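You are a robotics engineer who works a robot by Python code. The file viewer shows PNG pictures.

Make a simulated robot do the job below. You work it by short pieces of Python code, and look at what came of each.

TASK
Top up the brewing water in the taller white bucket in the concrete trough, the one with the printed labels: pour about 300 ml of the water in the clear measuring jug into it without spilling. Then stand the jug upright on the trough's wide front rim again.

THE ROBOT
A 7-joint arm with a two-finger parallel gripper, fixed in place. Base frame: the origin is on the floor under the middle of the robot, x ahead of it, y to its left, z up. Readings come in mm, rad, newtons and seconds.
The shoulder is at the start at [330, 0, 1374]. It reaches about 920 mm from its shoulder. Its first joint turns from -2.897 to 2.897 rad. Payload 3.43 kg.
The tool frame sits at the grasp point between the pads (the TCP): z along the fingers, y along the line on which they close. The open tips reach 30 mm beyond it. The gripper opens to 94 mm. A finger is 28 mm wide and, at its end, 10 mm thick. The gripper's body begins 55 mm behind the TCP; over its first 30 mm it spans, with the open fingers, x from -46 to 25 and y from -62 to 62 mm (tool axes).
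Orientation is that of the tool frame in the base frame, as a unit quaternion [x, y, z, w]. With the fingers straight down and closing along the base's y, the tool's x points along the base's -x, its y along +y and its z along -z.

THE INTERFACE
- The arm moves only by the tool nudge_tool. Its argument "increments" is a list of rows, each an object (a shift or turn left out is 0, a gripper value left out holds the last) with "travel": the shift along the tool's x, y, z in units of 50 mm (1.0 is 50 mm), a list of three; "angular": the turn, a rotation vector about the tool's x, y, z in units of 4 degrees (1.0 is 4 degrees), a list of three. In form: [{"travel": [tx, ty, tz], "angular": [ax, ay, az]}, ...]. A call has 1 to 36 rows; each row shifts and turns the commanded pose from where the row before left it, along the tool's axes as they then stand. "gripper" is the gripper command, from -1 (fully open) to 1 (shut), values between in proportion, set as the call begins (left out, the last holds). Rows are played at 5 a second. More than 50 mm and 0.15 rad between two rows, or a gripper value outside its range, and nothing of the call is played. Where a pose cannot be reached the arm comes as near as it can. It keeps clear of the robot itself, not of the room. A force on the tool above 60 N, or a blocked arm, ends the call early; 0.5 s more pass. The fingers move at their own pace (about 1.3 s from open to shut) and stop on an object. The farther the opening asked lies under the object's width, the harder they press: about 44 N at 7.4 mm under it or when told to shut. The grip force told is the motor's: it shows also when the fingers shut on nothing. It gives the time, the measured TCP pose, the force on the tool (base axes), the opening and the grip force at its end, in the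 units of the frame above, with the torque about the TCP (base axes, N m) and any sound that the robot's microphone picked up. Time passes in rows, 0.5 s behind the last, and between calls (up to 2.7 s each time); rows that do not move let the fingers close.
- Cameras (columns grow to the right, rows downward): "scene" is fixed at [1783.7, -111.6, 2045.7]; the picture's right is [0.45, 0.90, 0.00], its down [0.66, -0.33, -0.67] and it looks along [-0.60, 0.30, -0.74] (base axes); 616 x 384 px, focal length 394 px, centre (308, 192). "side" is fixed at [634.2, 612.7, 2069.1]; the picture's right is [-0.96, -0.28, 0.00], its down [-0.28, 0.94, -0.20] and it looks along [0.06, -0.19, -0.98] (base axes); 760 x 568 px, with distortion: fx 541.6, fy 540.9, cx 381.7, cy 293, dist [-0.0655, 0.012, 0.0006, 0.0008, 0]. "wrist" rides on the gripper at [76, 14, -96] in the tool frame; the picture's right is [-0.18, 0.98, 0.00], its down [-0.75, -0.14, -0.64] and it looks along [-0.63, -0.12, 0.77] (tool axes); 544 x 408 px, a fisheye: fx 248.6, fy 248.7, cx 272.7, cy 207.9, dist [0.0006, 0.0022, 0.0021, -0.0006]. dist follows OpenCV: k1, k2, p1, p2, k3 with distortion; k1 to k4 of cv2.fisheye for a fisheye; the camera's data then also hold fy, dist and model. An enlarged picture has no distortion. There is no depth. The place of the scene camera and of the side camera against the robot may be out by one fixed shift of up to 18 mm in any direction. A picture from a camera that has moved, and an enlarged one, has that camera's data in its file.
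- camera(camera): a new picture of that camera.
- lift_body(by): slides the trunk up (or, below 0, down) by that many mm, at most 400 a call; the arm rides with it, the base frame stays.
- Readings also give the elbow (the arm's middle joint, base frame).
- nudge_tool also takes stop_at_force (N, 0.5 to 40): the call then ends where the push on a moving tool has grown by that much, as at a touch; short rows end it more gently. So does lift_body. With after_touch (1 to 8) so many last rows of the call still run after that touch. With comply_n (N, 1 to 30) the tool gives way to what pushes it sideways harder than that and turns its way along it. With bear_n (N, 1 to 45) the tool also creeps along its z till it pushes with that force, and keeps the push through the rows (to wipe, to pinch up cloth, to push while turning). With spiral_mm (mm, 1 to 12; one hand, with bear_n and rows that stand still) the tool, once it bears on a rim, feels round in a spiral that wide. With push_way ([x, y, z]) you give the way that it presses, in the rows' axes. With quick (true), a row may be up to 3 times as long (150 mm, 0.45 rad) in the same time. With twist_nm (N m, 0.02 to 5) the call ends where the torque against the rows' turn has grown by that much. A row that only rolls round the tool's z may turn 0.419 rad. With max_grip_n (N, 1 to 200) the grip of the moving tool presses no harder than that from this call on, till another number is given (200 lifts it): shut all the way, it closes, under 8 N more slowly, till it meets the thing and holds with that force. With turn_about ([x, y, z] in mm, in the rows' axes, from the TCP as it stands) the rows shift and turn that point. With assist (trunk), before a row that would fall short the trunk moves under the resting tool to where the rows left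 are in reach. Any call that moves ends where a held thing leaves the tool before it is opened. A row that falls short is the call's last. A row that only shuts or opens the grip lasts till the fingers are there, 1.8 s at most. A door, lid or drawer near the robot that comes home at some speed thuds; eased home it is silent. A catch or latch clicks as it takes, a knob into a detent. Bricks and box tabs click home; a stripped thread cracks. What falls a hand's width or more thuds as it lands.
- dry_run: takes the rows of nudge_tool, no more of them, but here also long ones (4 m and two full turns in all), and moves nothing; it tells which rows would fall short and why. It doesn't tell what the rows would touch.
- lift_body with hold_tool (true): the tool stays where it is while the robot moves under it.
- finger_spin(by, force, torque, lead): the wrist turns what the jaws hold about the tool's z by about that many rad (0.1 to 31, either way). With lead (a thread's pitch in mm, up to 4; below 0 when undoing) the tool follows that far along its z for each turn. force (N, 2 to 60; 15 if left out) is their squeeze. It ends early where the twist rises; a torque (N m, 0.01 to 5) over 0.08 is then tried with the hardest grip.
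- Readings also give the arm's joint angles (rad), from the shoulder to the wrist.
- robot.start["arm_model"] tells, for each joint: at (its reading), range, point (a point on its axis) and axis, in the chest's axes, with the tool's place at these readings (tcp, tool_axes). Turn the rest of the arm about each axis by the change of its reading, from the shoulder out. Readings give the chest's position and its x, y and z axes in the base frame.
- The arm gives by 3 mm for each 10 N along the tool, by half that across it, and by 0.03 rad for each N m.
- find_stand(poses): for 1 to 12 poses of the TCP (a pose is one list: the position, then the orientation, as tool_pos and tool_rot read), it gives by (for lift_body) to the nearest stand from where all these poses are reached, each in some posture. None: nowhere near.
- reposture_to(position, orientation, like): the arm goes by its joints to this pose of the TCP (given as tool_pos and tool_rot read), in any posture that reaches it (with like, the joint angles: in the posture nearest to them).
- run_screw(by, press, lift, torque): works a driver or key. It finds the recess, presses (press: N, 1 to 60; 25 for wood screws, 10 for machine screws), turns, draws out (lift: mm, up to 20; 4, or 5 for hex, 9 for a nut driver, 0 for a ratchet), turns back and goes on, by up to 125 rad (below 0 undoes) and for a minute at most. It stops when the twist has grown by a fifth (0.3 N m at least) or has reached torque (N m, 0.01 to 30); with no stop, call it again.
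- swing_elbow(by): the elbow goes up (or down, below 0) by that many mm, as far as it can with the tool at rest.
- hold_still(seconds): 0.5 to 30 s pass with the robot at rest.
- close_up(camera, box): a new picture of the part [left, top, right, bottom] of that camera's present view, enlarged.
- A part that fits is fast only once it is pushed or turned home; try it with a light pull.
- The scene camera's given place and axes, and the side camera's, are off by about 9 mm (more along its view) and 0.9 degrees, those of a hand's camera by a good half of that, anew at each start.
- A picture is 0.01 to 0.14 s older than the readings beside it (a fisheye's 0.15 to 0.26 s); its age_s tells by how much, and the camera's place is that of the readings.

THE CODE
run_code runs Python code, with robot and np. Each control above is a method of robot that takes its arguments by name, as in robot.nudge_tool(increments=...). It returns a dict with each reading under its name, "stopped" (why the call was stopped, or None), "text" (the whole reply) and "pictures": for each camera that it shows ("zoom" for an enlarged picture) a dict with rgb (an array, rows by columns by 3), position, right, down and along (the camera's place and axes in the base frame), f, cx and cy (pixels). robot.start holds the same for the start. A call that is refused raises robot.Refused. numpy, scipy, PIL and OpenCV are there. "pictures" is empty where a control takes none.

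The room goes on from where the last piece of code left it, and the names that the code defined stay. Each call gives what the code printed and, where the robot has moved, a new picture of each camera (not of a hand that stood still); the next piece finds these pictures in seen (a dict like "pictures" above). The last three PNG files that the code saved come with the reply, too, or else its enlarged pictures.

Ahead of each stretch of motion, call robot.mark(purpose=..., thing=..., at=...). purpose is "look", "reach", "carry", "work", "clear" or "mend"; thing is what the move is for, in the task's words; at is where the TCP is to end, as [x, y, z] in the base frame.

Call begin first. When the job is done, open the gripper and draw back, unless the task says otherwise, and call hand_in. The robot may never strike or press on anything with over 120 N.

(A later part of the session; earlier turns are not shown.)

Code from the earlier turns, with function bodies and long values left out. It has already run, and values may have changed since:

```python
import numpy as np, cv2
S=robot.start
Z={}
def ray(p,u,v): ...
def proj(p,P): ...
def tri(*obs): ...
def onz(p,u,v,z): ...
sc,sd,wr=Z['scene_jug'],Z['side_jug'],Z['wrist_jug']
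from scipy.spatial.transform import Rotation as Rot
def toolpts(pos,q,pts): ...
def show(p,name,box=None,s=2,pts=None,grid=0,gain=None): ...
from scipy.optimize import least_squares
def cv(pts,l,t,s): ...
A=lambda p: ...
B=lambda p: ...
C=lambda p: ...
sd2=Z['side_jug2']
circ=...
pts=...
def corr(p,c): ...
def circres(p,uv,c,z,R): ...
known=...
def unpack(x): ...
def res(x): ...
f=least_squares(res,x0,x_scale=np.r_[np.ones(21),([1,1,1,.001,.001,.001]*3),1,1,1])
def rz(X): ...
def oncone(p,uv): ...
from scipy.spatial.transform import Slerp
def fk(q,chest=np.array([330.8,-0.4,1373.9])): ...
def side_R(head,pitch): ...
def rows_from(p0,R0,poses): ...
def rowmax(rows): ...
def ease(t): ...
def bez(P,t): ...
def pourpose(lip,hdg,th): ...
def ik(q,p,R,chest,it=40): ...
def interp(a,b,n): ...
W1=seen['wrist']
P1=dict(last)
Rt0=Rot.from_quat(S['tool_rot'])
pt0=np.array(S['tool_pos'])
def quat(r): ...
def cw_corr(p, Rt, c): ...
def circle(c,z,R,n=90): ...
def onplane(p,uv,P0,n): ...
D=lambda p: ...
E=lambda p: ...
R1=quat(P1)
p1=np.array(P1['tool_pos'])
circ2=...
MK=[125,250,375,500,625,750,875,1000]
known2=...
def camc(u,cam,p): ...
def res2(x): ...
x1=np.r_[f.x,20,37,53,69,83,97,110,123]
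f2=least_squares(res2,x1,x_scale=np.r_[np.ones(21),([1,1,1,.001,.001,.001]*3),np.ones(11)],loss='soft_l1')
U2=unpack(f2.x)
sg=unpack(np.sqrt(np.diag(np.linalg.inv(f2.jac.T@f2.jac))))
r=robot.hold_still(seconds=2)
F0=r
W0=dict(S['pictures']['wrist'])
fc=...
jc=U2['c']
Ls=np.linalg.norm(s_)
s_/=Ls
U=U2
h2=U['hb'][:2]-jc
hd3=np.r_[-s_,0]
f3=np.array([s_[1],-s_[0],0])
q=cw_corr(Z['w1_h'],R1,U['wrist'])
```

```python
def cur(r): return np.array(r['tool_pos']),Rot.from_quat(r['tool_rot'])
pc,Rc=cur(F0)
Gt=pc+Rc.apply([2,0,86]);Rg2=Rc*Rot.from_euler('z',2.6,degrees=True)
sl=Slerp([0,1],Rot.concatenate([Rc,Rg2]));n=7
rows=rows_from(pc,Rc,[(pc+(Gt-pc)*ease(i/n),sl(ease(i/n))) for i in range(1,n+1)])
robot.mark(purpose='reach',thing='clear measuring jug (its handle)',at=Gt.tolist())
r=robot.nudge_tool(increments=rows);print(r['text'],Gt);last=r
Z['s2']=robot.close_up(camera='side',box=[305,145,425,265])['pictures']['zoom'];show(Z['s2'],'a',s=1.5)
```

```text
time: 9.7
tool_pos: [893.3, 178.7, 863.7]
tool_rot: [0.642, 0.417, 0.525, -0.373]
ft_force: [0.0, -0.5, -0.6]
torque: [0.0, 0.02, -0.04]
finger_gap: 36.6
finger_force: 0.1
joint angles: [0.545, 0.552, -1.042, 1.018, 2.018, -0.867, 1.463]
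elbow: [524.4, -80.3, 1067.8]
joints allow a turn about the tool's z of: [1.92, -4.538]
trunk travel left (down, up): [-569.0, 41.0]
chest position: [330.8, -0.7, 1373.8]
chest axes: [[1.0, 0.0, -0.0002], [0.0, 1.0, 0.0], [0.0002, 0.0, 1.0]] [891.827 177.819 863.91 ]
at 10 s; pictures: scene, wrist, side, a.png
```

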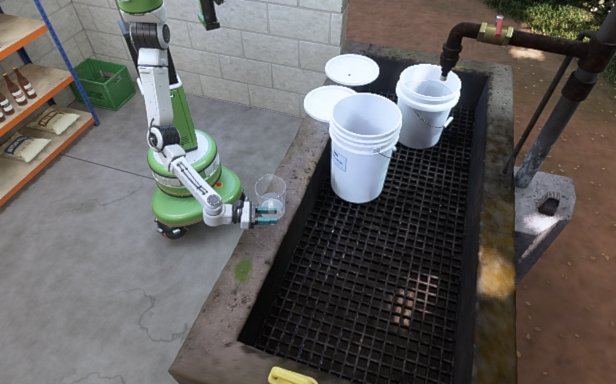

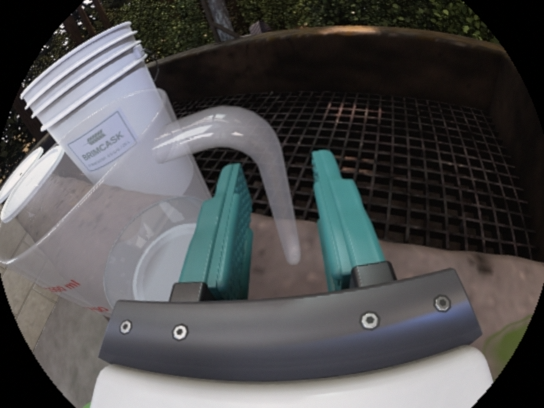

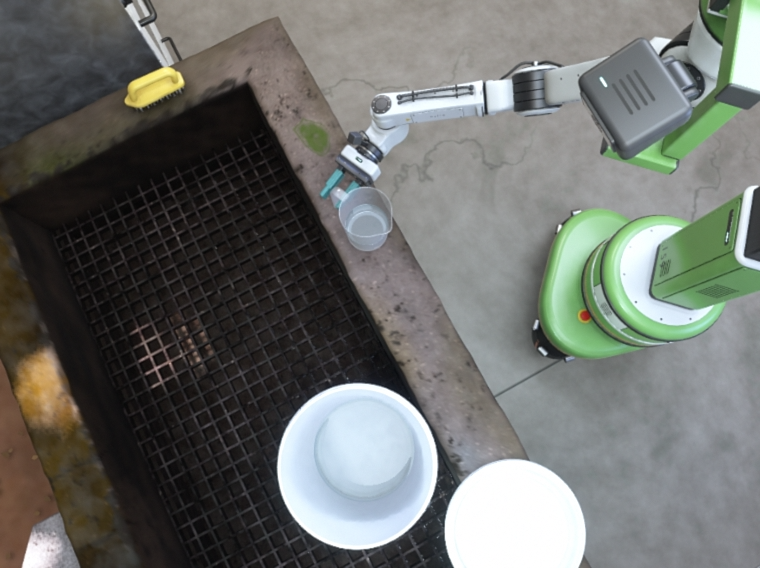

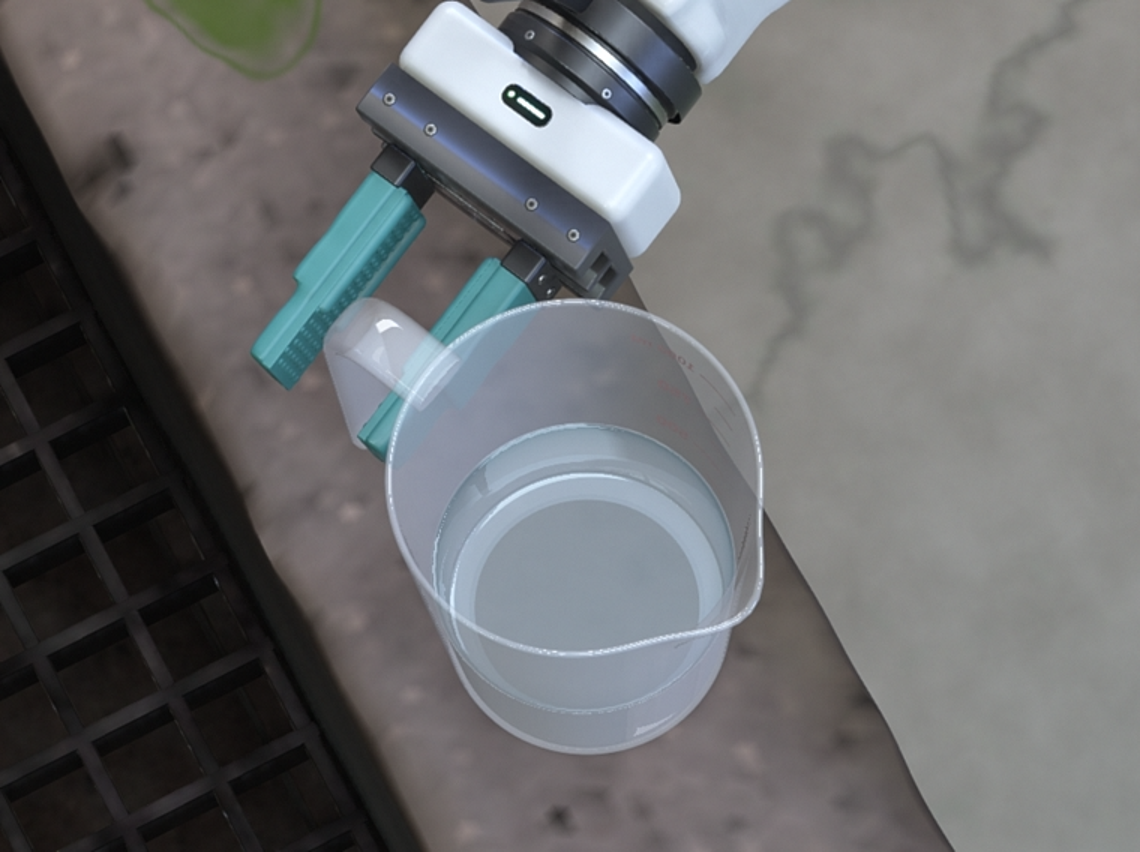

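```python
P2=dict(last);Z['w2']=robot.close_up(camera='wrist',box=[0,60,320,380])['pictures']['zoom'];Z['w2']['Rt']=quat(P2)
r=robot.nudge_tool(increments=[{}]*3,gripper=1);print(r['text']);last=r
Z['w3']=robot.close_up(camera='wrist',box=[0,60,320,380])['pictures']['zoom'];Z['w3']['Rt']=quat(r)
show(Z['w2'],'a',s=1.6);show(Z['w3'],'b',s=1.6)
```

```text
time: 11.1
tool_pos: [892.8, 179.2, 863.6]
tool_rot: [0.642, 0.417, 0.525, -0.373]
ft_force: [-0.1, -0.2, -0.5]
mean force: [-0.11, 0.11, 0.02]
torque: [-0.01, 0.01, -0.02]
finger_gap: 12.5
finger_force: 44.9
joint angles: [0.546, 0.55, -1.044, 1.021, 2.016, -0.864, 1.466]
elbow: [528.0, -81.0, 1065.9]
joints allow a turn about the tool's z of: [1.92, -4.538]
trunk travel left (down, up): [-569.0, 41.0]
chest position: [330.8, -0.7, 1373.8]
chest axes: [[1.0, 0.0, -0.0002], [0.0, 1.0, 0.0], [0.0002, 0.0, 1.0]]
at 11 s; pictures: scene, wrist, side, a.png, b.png
```

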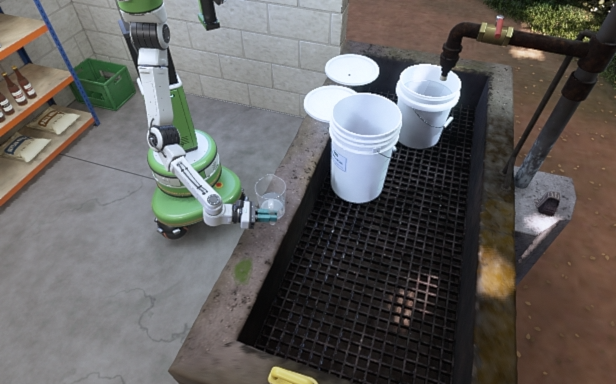

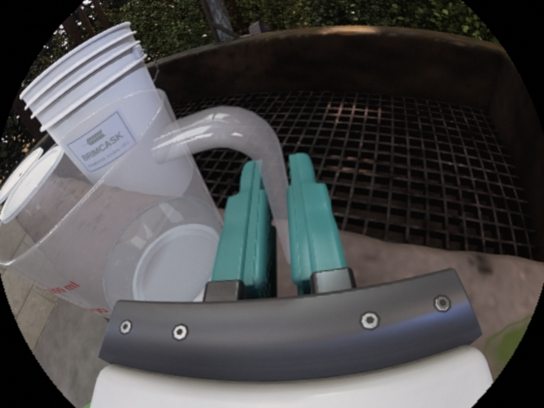

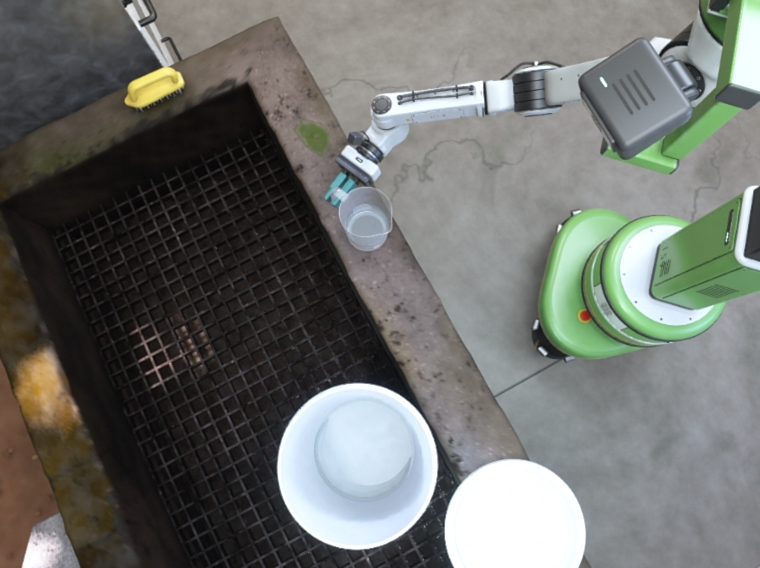

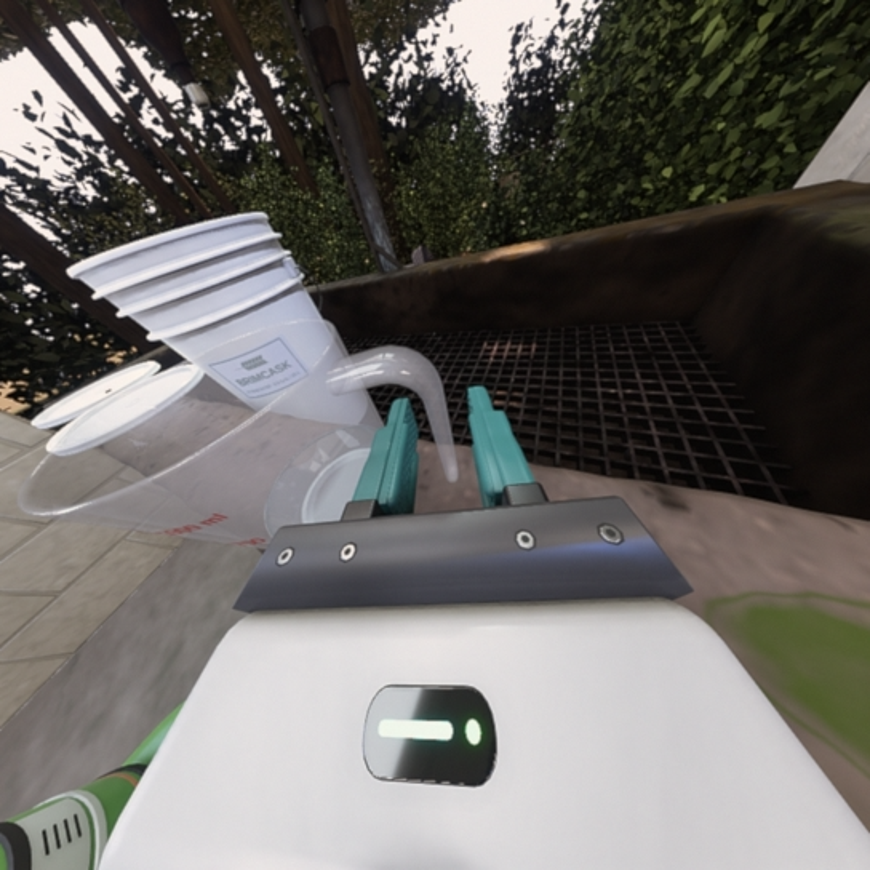

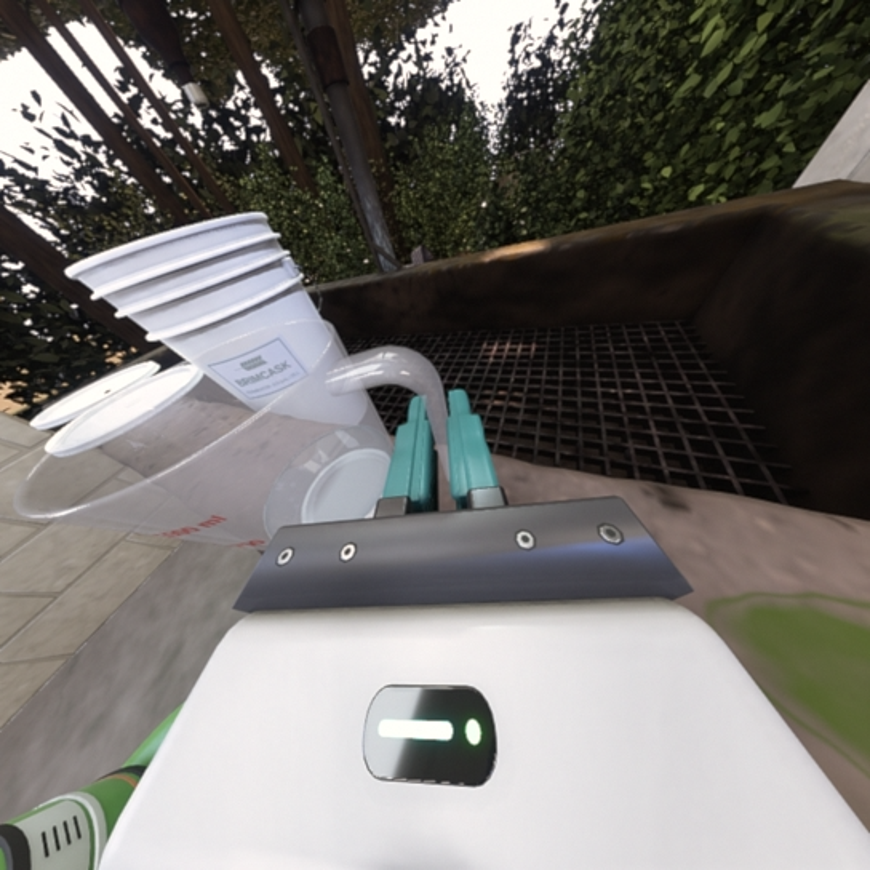

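```python
P3=dict(last);pg,Rgr=cur(P3)
robot.mark(purpose='carry',thing='clear measuring jug',at=(pg+[0,0,50]).tolist())
n=6;rows=rows_from(pg,Rgr,[(pg+np.array([0,0,50])*ease(i/n),Rgr) for i in range(1,n+1)])
r=robot.nudge_tool(increments=rows);print(r['text'])
r=robot.hold_still(seconds=4);print(r['text']);last=r;P4=dict(r)
Z['w4']=robot.close_up(camera='wrist',box=[0,60,320,380])['pictures']['zoom'];Z['w4']['Rt']=quat(r)
Z['s4']=robot.close_up(camera='side',box=[305,145,425,265])['pictures']['zoom']
Z['c4']=robot.close_up(camera='scene',box=[215,160,315,230])['pictures']['zoom']
show(Z['w4'],'a',s=1.6);show(Z['s4'],'b',s=1.5);show(Z['c4'],'c',s=2)
```

```text
time: 12.7
tool_pos: [893.3, 179.0, 913.4]
tool_rot: [0.644, 0.416, 0.523, -0.373]
ft_force: [0.4, -0.1, -5.3]
torque: [-0.2, -0.42, -0.01]
finger_gap: 12.5
finger_force: 44.5
joint angles: [0.716, 0.565, -1.229, 1.286, 1.915, -0.778, 1.707]
elbow: [513.6, -111.2, 1066.9]
joints allow a turn about the tool's z of: [1.745, -4.712]
trunk travel left (down, up): [-569.0, 41.0]
chest position: [331.0, -0.6, 1373.9]
chest axes: [[1.0, 0.0, -0.0004], [0.0, 1.0, -0.0001], [0.0004, 0.0001, 1.0]]
time: 16.7
tool_pos: [893.2, 179.1, 913.2]
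tool_rot: [0.644, 0.417, 0.522, -0.374]
ft_force: [-0.1, 0.0, -5.6]
mean force: [0.08, -0.01, -5.64]
torque: [-0.21, -0.44, 0.01]
finger_gap: 12.5
finger_force: 43.7
joint angles: [0.716, 0.565, -1.229, 1.285, 1.915, -0.778, 1.705]
elbow: [513.6, -111.2, 1066.9]
trunk travel left (down, up): [-569.0, 41.0]
chest position: [331.0, -0.6, 1373.9]
chest axes: [[1.0, 0.0, -0.0003], [0.0, 1.0, -0.0001], [0.0003, 0.0001, 1.0]]
at 17 s; pictures: scene, wrist, side, a.png, b.png, c.png
```

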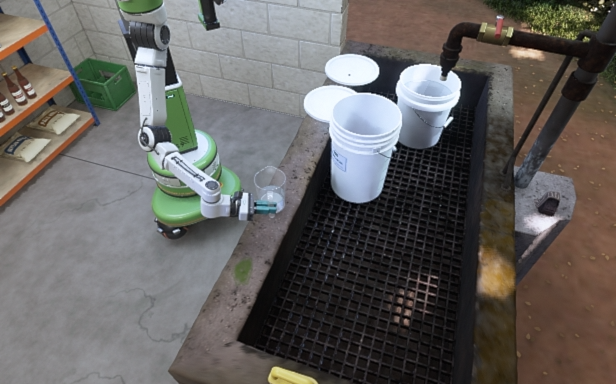

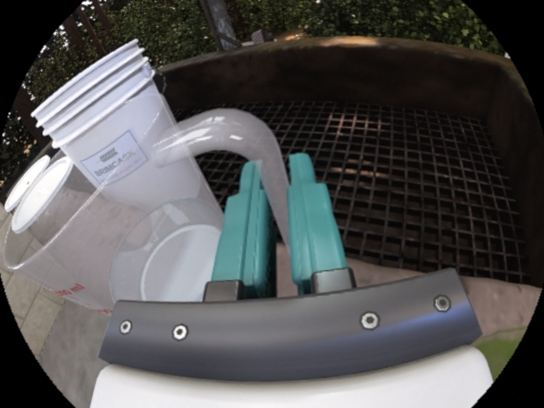

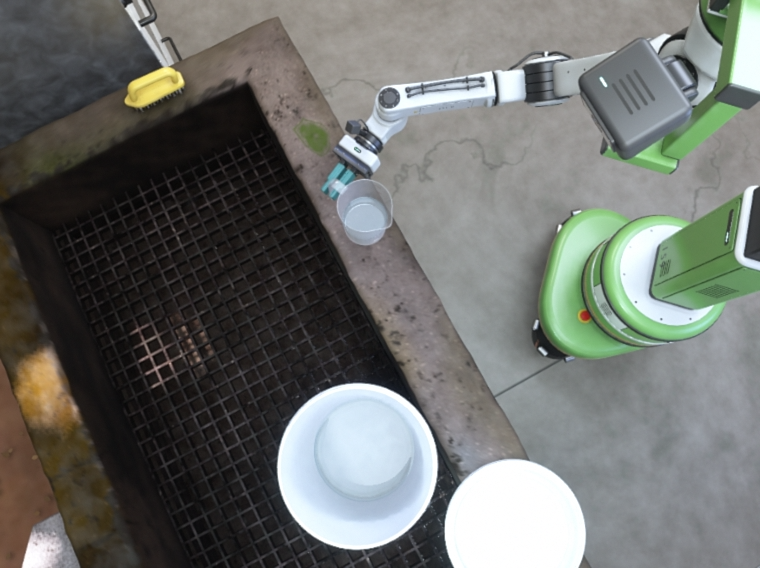

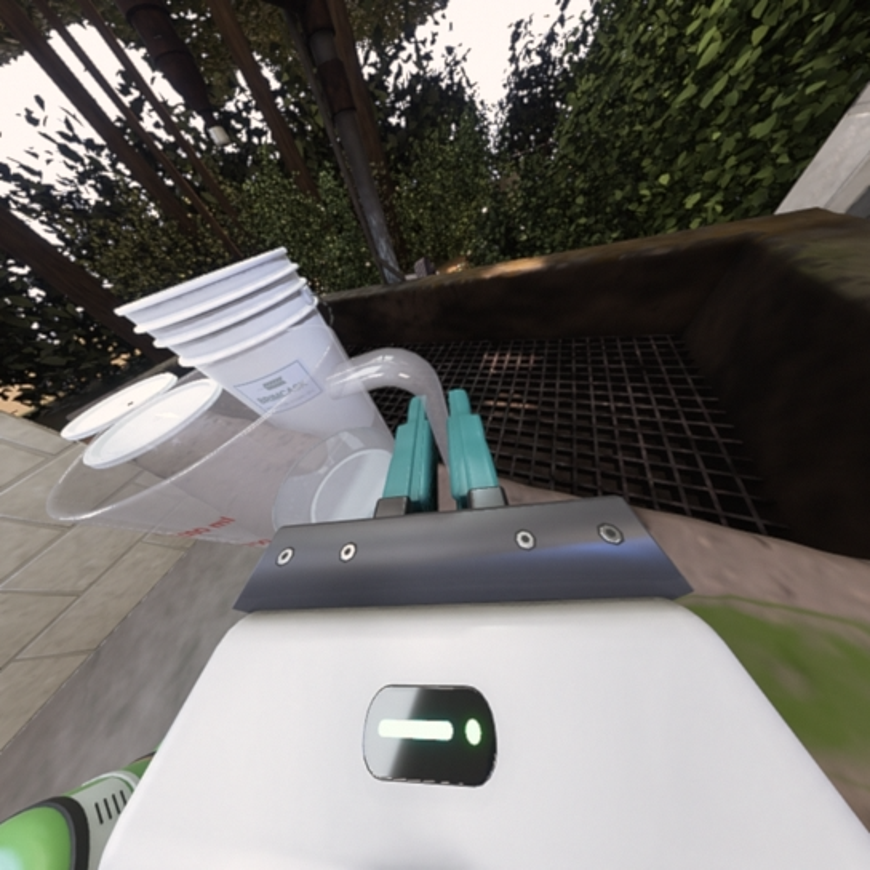

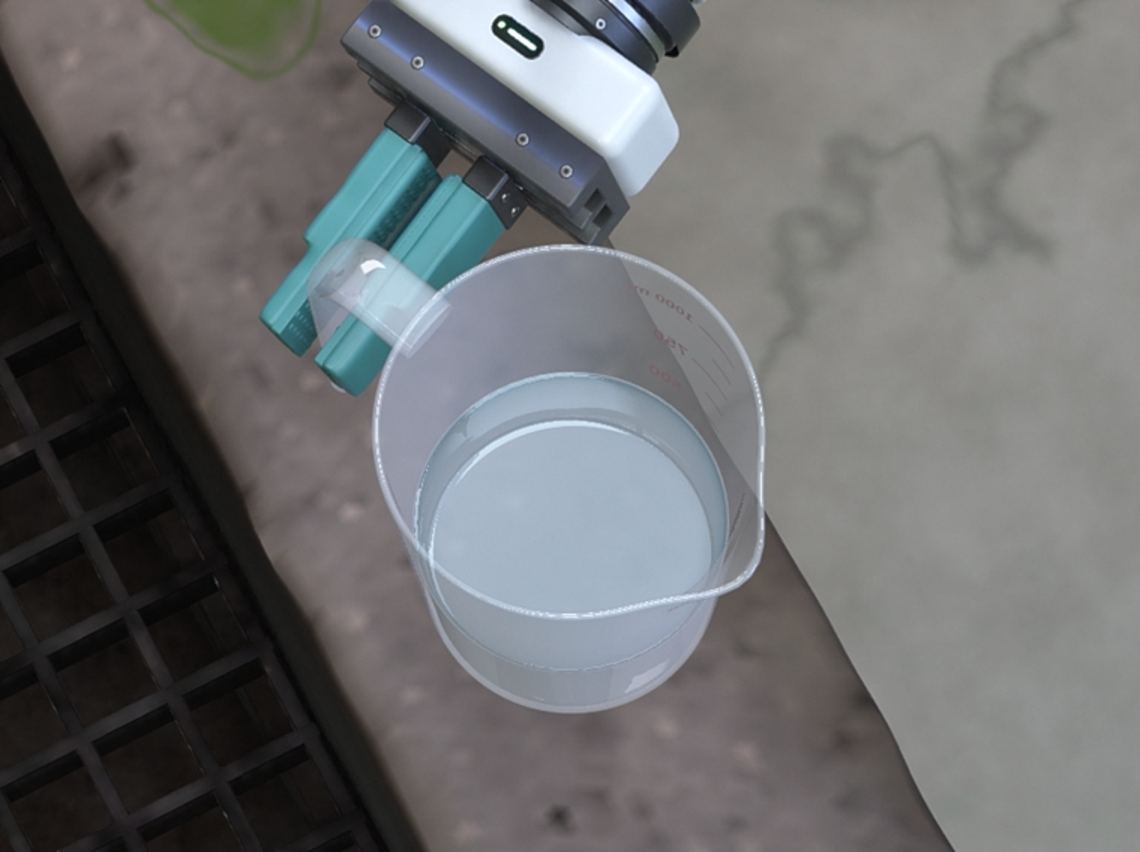

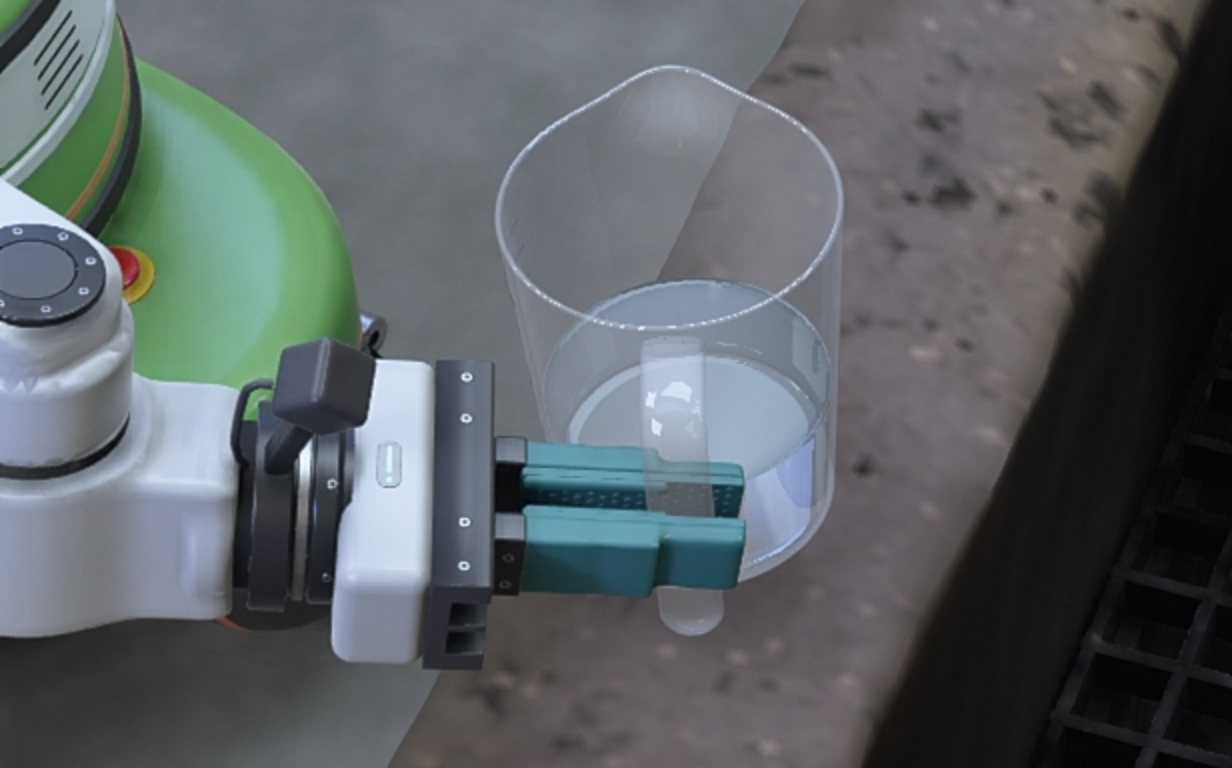

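```python
H=U['zr']-U['zb'];p4,R4=cur(P4)
Rj0=Rot.from_matrix(np.stack([np.r_[s_,0],np.cross([0,0,1],np.r_[s_,0]),[0,0,1]],1));pj0=np.r_[jc,U['zb']]
def circ3(q,uv,pj,Rj,h,R):
    q2=dict(q);q2['position']=Rj.inv().apply(q['position']-pj)
    for k in('right','down','along'): q2[k]=Rj.inv().apply(q[k])
    return circres(q2,uv,np.zeros(2),h,R)
def fitjug(obs,ptobs,pj,Rj):
    def rs(x):
        p=pj+x[:3];R=Rot.from_rotvec(x[3:])*Rj;r=[]
        for q,uv,h,Rr in obs: r+=list(circ3(q,uv,p,R,h,Rr))
        for q,uv,P in ptobs: r+=list((proj(q,p+R.apply(P))[0]-uv)/1.5)
        return np.array(r)
    o=least_squares(rs,np.zeros(6),x_scale=[1,1,1,.01,.01,.01],loss='soft_l1')
    return pj+o.x[:3],Rot.from_rotvec(o.x[3:])*Rj,o
qs,qc,qw=corr(Z['s4'],U['side']),corr(Z['c4'],U['scene']),cw_corr(Z['w4'],R4,U['wrist'])
F=lambda p:cv(p,0,0,1.6)
obs=[(qs,C([(570,247),(480,268),(410,325),(377,420),(400,522),(470,590),(570,615),(660,270),(730,330),(762,420)]),H,U['Rr']),
(qs,C([(575,712),(490,687),(440,635),(660,686),(705,630)]),0,U['Rb']),
(qc,E([(498,215),(515,165),(520,275),(580,315),(650,328),(730,320),(800,280),(841,205),(825,152)]),H,U['Rr']),
(qc,E([(760,574),(810,543)]),0,U['Rb']),
(qw,F([(310,322),(332,340),(290,392),(220,445),(150,488)]),H,U['Rr'])]
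pto=[(qs,C([(752,574)])[0],[Ls,0,H]),(qc,E([(670,67)])[0],[Ls,0,H])]
pj,Rj,o=fitjug(obs,pto,pj0+[0,0,50],Rj0);print(np.round(o.fun,1))
print(pj-pj0,np.degrees((Rj0.inv()*Rj).as_rotvec()),'tool turned',np.degrees(Rj0.inv().apply((R4*Rgr.inv()).as_rotvec())))
Rtj=R4.inv()*Rj;ptj=R4.inv().apply(pj-p4);print('lip in tool',ptj+Rtj.apply([Ls,0,H]))
hs=np.arange(2.4+.25,H,.5);ri=48.4+.0625*hs
def vol(th,rl,hl=H):
    t=np.radians(th);x0=rl-(hl-hs)/np.tan(t);a=np.clip(x0/ri,-1,1)
    return float((ri**2*(np.arccos(a)-a*np.sqrt(1-a*a))).sum()*.5/1000)
for th in range(48,86,2): print(th,[round(vol(th,rl)) for rl in(70,64,57.3)])
```

```text
[ 0.3  0.7  0.   1.2  0.3  0.8  1.6  0.8  0.2  0.1  0.4  0.9 -0.3 -0.8
  0.4  0.3  0.3 -0.1 -0.2 -0.1 -1.4 -0.1 -0.1  0.   0.3 -1.3 -1.  -0.9
  0.   0.9  0.2 -0.6 -0.  -0.6  0.1]
[ 4.977 -0.772 45.235] [ 0.166  2.469 -0.644] tool turned [ 0.287 -0.304  0.093]
lip in tool [  44.55  -169.071    2.781]
48 [518, 577, 643]
50 [472, 534, 604]
52 [424, 488, 563]
54 [376, 441, 518]
56 [330, 394, 473]
58 [286, 349, 427]
60 [245, 306, 383]
62 [206, 265, 341]
64 [170, 226, 300]
66 [136, 189, 260]
68 [106, 155, 223]
70 [79, 124, 188]
72 [55, 95, 155]
74 [35, 69, 124]
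76 [19, 46, 96]
78 [7, 27, 70]
80 [1, 12, 47]
82 [0, 3, 27]
84 [0, 0, 11]
at 17 s; pictures: none, as the robot has not moved
```

```python
bc,bz=U['bc'],U['bz'];s3=np.r_[s_,0];lipj=np.array([Ls,0,H])
def jugR(th): return Rj0*Rot.from_euler('y',th,degrees=True)
def tool_of(pjug,Rjug):
    R=Rjug*Rtj.inv();return pjug-R.apply(ptj),R
JP=np.vstack([circle([0,0],h,50.2+9.3*h/H,36) for h in np.linspace(0,H,12)]+[circle([0,0],0,r_,24) for r_ in(15,35)]+[[[-100,0,h] for h in(22,60,100,130)],[lipj]])
ring=circle(bc,bz,149,180)
def clear(pjug,Rjug):
    X=pjug+Rjug.apply(JP);return np.linalg.norm(X[:,None]-ring[None],axis=2).min(),X[:,2].min()-bz
lipxy=bc+25*s_
def lipz(th): return bz+np.interp(th,[40,50,60,70,80],[112,92,72,52,36])
def pourjug(th):
    R=jugR(th);return np.r_[lipxy,lipz(th)]-R.apply(lipj),R
for th in(40,45,50,55,60,65,70,75,80): print(th,np.round(clear(*pourjug(th)),1),tool_of(*pourjug(th))[0])
# carry: jug mid point along a Bezier, tilt late
mid=np.array([0,0,70.]);th0=2.5;thA=42
pA,RA=pourjug(thA);mA=pA+RA.apply(mid);m0=pj+Rj.apply(mid)
dR=jugR(th0).inv()*Rj
n=30;carry=[];cj=[]
for i in range(1,n+1):
    t=ease(i/n);m=bez([m0,m0+[0,40,190],[mA[0]+40,mA[1]-260,mA[2]+25],mA],t)
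    k=ease(np.clip((i/n-.55)/.45,0,1));R=jugR(th0+(thA-th0)*k)*Rot.from_rotvec(dR.as_rotvec()*(1-t))
    cj.append((m-R.apply(mid),R));carry.append(tool_of(*cj[-1]))
    if i%2==0: print(i,np.round(carry[-1][0]),round(th0+(thA-th0)*k),np.round(clear(*cj[-1])))
rows=rows_from(p4,R4,carry);print(rowmax(rows))
print(robot.dry_run(increments=rows_from(p4,R4,carry+[tool_of(*pourjug(t)) for t in(48,55,62,69,76,82)]))['text'])
```

```text
40 [48.7 16.2] [ 789.512  678.648 1168.662]
45 [46.6 15.9] [ 783.982  680.843 1172.685]
50 [44.8 16.3] [ 777.338  683.48  1176.137]
55 [42.9 17.3] [ 769.629  686.539 1178.914]
60 [41.5 18.8] [ 760.914  689.998 1180.919]
65 [40.5 20.6] [ 751.26   693.829 1182.062]
70 [39.9 22.8] [ 740.74   698.004 1182.257]
75 [41.2 27.2] [ 729.434  702.491 1183.427]
80 [43.7 31.8] [ 717.429  707.256 1183.502]
2 [893. 181. 920.] 2 [ 325. -166.]
4 [893. 186. 940.] 2 [ 319. -146.]
6 [892. 196. 968.] 2 [ 310. -118.]
8 [ 890.  214. 1000.] 2 [296. -86.]
10 [ 887.  239. 1032.] 2 [274. -54.]
12 [ 881.  273. 1061.] 2 [242. -25.]
14 [ 875.  316. 1085.] 2 [202.  -1.]
16 [ 866.  367. 1103.] 2 [153.  17.]
18 [ 857.  423. 1117.] 4 [102.  28.]
20 [ 845.  482. 1131.] 9 [56. 30.]
22 [ 831.  540. 1145.] 17 [28. 27.]
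24 [ 817.  594. 1156.] 26 [26. 22.]
26 [ 803.  638. 1164.] 34 [35. 19.]
28 [ 792.  668. 1169.] 40 [44. 17.]
30 [ 787.  679. 1170.] 42 [48. 16.]
(np.float64(31.07945140420713), np.float64(0.07637445814931768))
every row is in reach
at 17 s; pictures: scene, wrist, side
```

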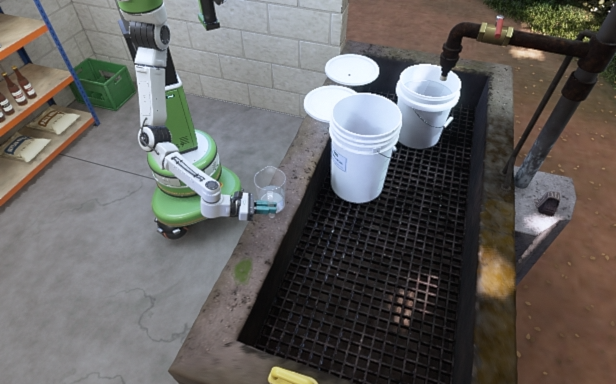

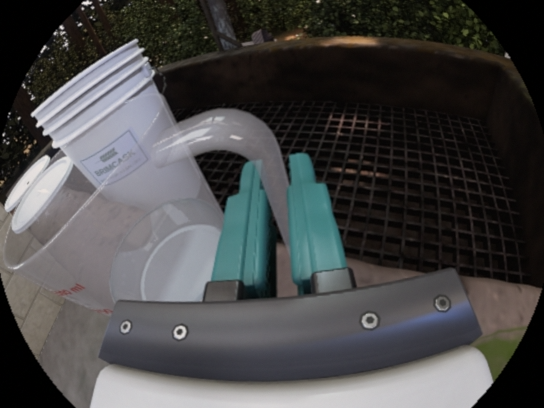

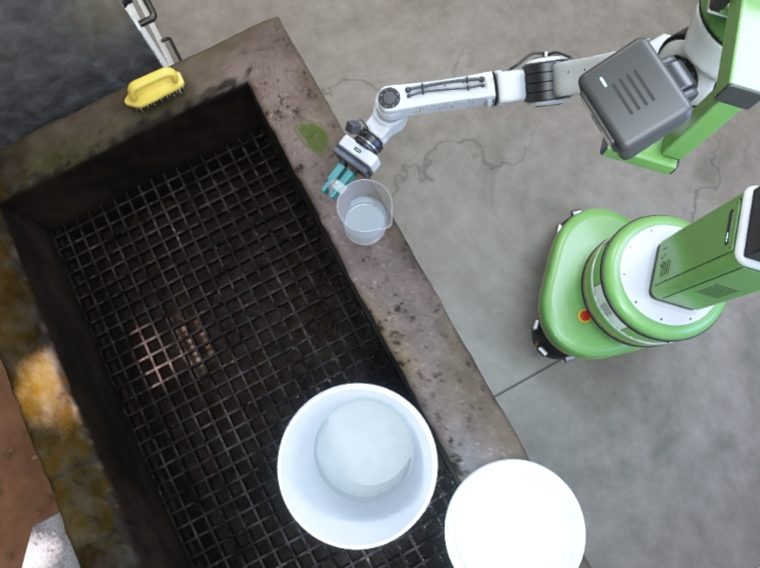

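```python
carry=[];cj=[]
for i in range(1,n+1):
    t=ease(i/n);m=bez([m0,m0+[0,40,190],[mA[0]+40,mA[1]-260,mA[2]+50],mA],t)
    k=ease(np.clip((i/n-.55)/.45,0,1));R=jugR(th0+(thA-th0)*k)*Rot.from_rotvec(dR.as_rotvec()*(1-t))
    cj.append((m-R.apply(mid),R));carry.append(tool_of(*cj[-1]))
print(min(clear(*c)[0] for c in cj))
rows=rows_from(p4,R4,carry)
robot.mark(purpose='carry',thing='clear measuring jug, to the taller white bucket',at=carry[-1][0].tolist())
r=robot.nudge_tool(increments=rows);print(r['text'],carry[-1][0],carry[-1][1].as_quat())
r=robot.hold_still(seconds=4);print(r['text']);last=r;P5=dict(r)
def looks(tag):
    Z['s'+tag]=robot.close_up(camera='side',box=[225,365,455,565])['pictures']['zoom']
    Z['c'+tag]=robot.close_up(camera='scene',box=[320,45,430,150])['pictures']['zoom']
    Z['w'+tag]=robot.close_up(camera='wrist',box=[20,100,240,320])['pictures']['zoom']
    show(Z['s'+tag],'a',s=1.5);show(Z['c'+tag],'b',s=2);show(Z['w'+tag],'c',s=1.6)
looks('5')
```

```text
32.27473762514373
time: 23.2
tool_pos: [787.2, 679.1, 1171.6]
tool_rot: [0.484, 0.581, 0.638, -0.146]
ft_force: [-0.2, 0.1, -4.7]
torque: [-0.16, -0.23, 0.01]
finger_gap: 12.3
finger_force: 44.2
joint angles: [-0.904, 0.777, -0.274, 1.107, 0.056, -0.435, 2.628]
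elbow: [496.6, 233.0, 1132.4]
joints allow a turn about the tool's z of: [2.094, -6.283]
trunk travel left (down, up): [-569.0, 41.0]
chest position: [329.7, 0.7, 1372.1]
chest axes: [[1.0, 0.0, -0.0003], [0.0, 1.0, -0.0003], [0.0003, 0.0003, 1.0]] [ 787.437  679.472 1170.333] [ 0.486  0.579  0.639 -0.143]
time: 27.2
tool_pos: [787.2, 679.0, 1171.4]
tool_rot: [0.485, 0.579, 0.638, -0.145]
ft_force: [0.1, -0.2, -5.4]
mean force: [-0.11, 0.05, -5.61]
torque: [-0.14, -0.24, -0.05]
finger_gap: 12.3
finger_force: 43.8
joint angles: [-0.904, 0.777, -0.274, 1.107, 0.056, -0.435, 2.63]
elbow: [496.6, 233.0, 1132.4]
trunk travel left (down, up): [-569.0, 41.0]
chest position: [329.7, 0.7, 1372.1]
chest axes: [[1.0, 0.0, -0.0003], [0.0, 1.0, -0.0003], [0.0003, 0.0003, 1.0]]
at 27 s; pictures: scene, wrist, side, a.png, b.png, c.png
```

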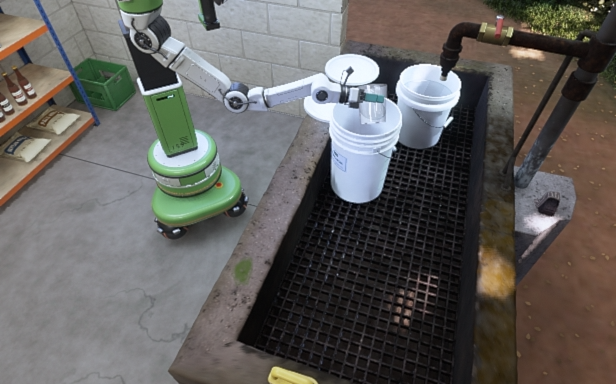

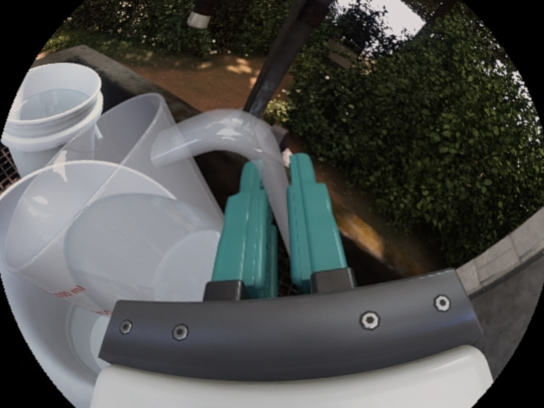

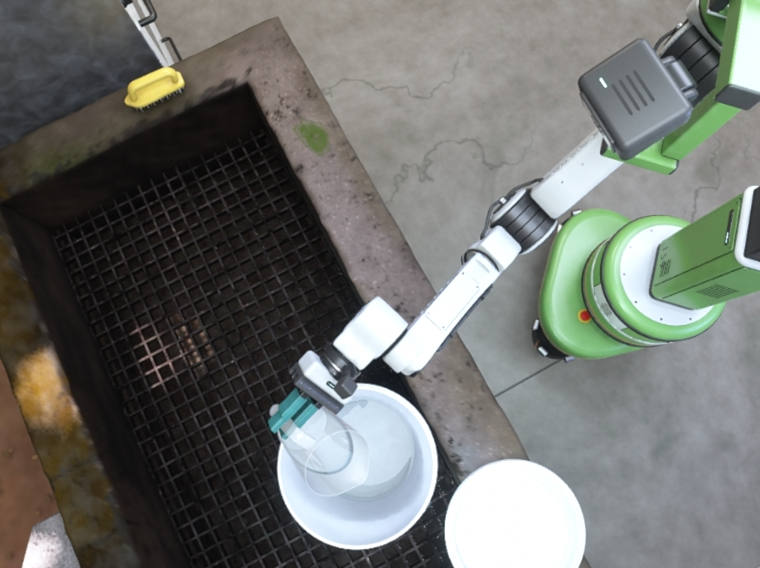

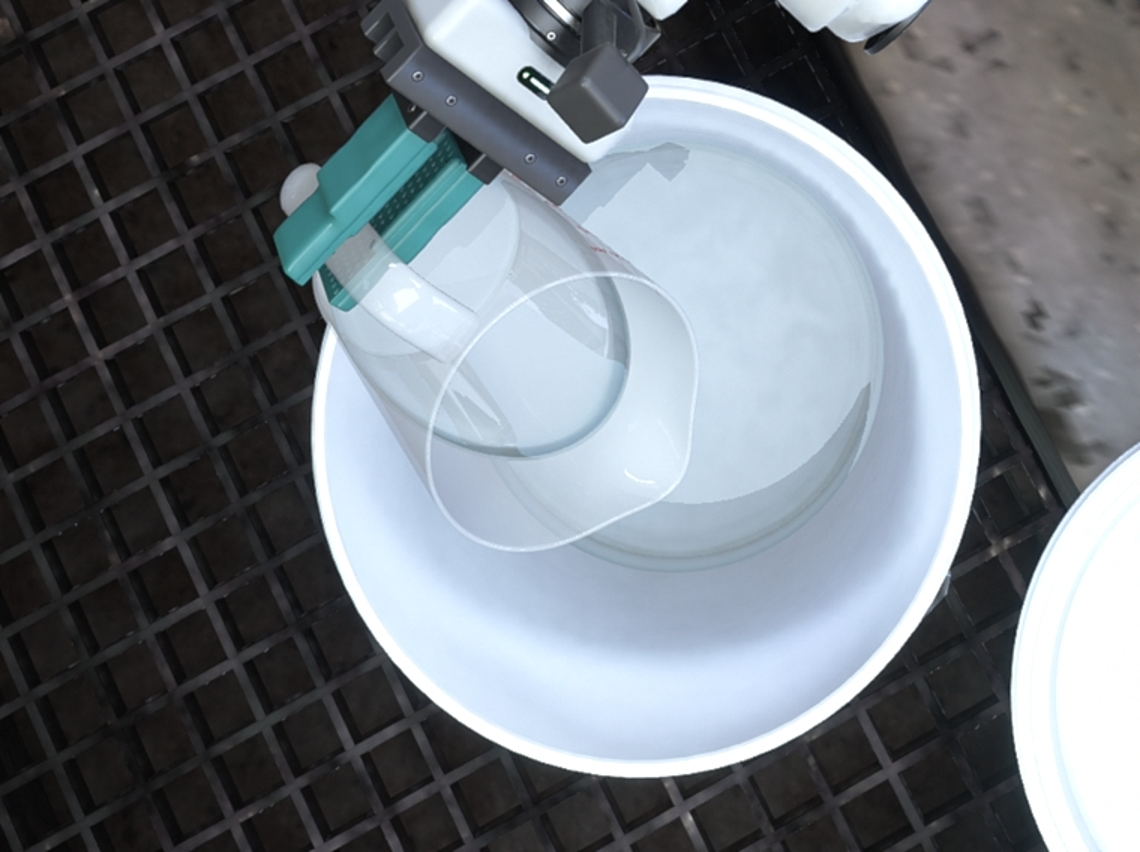

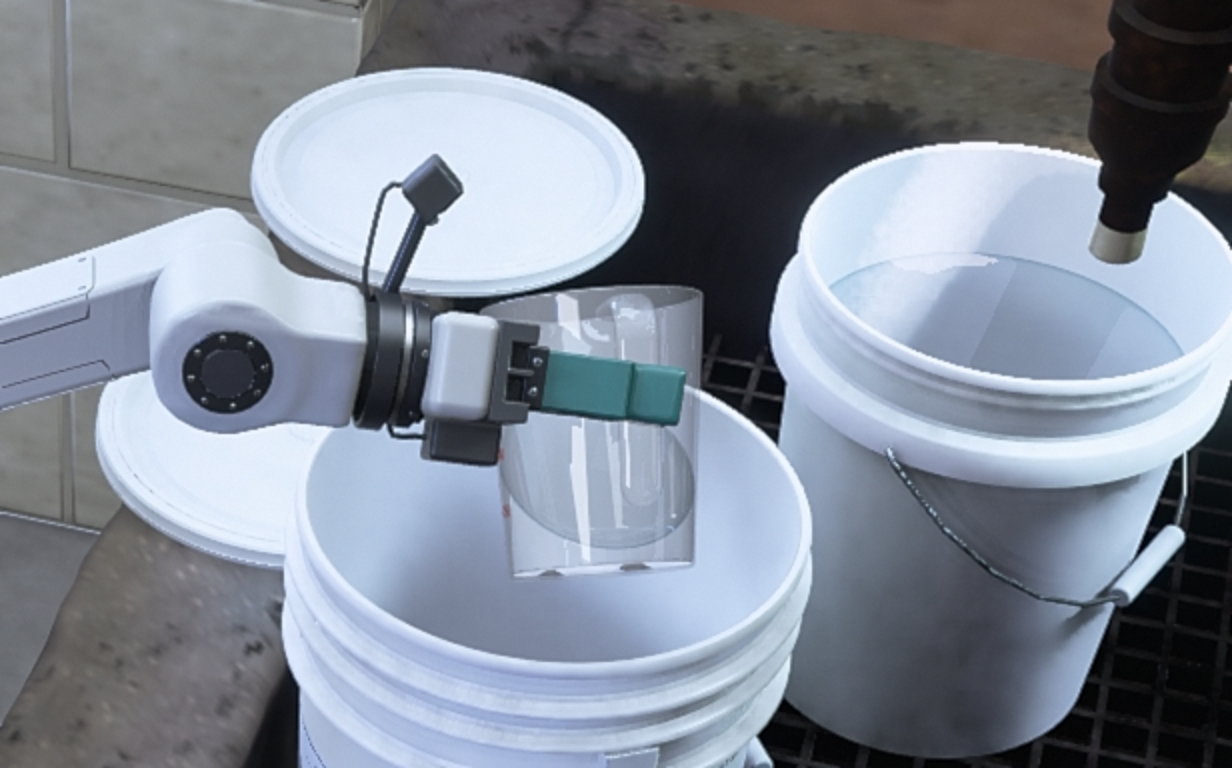

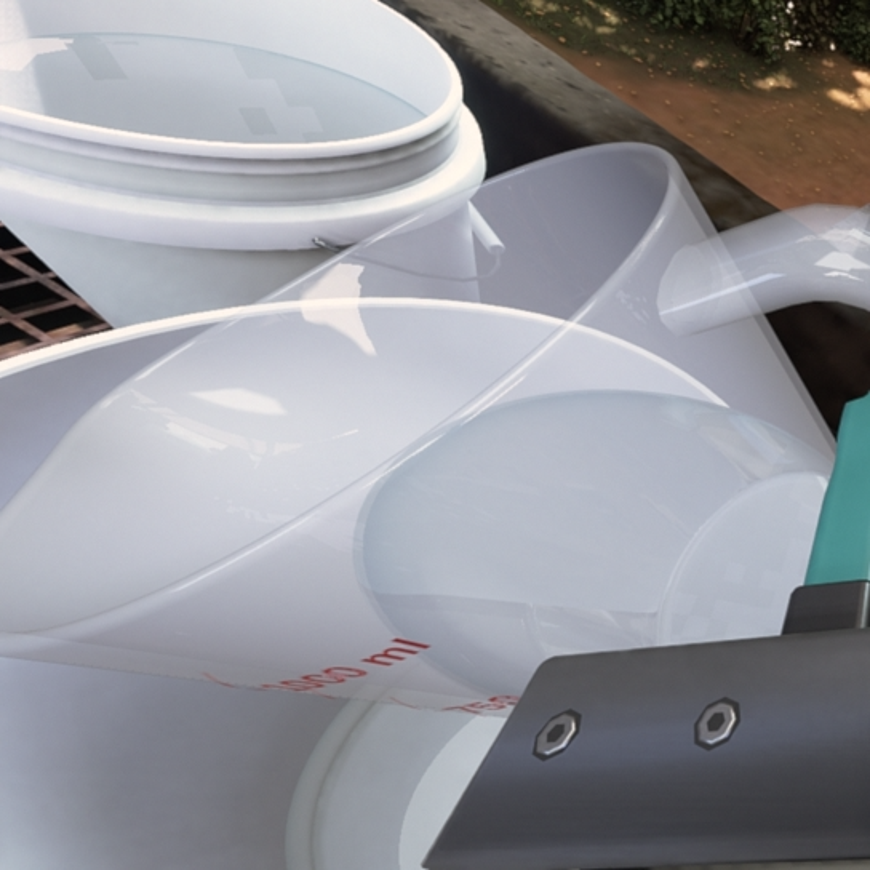

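```python
p5,R5=cur(P5)
qs,qc,qw=corr(Z['s5'],U['side']),corr(Z['c5'],U['scene']),cw_corr(Z['w5'],R5,U['wrist'])
obs=[(qs,C([(600,273),(530,293),(460,360),(429,440),(445,515),(510,550),(660,290)]),H,U['Rr']),
(qw,F([(630,146),(668,170),(650,232),(580,312),(480,402),(350,490),(200,575),(500,180),(400,226)]),H,U['Rr']),
(qc,E([(640,286),(570,289)]),H,U['Rr']),(qc,E([(600,574),(660,571)]),0,U['Rb'])]
pto=[(qs,C([(677,483)])[0],[Ls,0,H])]
pjp,Rjp=p5+R5.apply(ptj),R5*Rtj
pj5,Rj5,o=fitjug(obs,pto,pjp,Rjp);print(np.round(o.fun,1))
def tilt(R): return np.degrees(np.arccos(R.apply([0,0,1])[2]))
print(pj5-pjp,np.degrees((Rjp.inv()*Rj5).as_rotvec()),tilt(Rjp),tilt(Rj5),'lip',pj5+Rj5.apply(lipj),clear(pj5,Rj5))
def ov(q,pj,Rj): return [(proj(q,pj+Rj.apply(circle([0,0],H,U['Rr']))),(255,0,0)),(proj(q,pj+Rj.apply(circle([0,0],0,U['Rb']))),(0,160,0)),(proj(q,circle(bc,bz,U['bR'],200)),(255,0,255))]
show(Z['w5'],'a',s=1.6,pts=ov(qw,pj5,Rj5));show(Z['s5'],'b',s=1.5,pts=ov(qs,pj5,Rj5))
```

```text
[-1.6 -2.8 -1.2 -0.6 -0.6  0.3  0.6  0.3  5.1  1.   0.2 -2.  -0.1  1.4
 -0.3 -0.4 -0.8 -0.5  0.5  1.3  1.8  0.9]
[-0.924 -3.764  1.457] [ 0.558 -0.083  0.276] 41.92548110938953 41.84680737616072 lip [ 639.888  743.859 1106.492] (np.float64(49.10262999101725), np.float64(18.627392833132262))
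at 27 s; pictures: a.png, b.png
```

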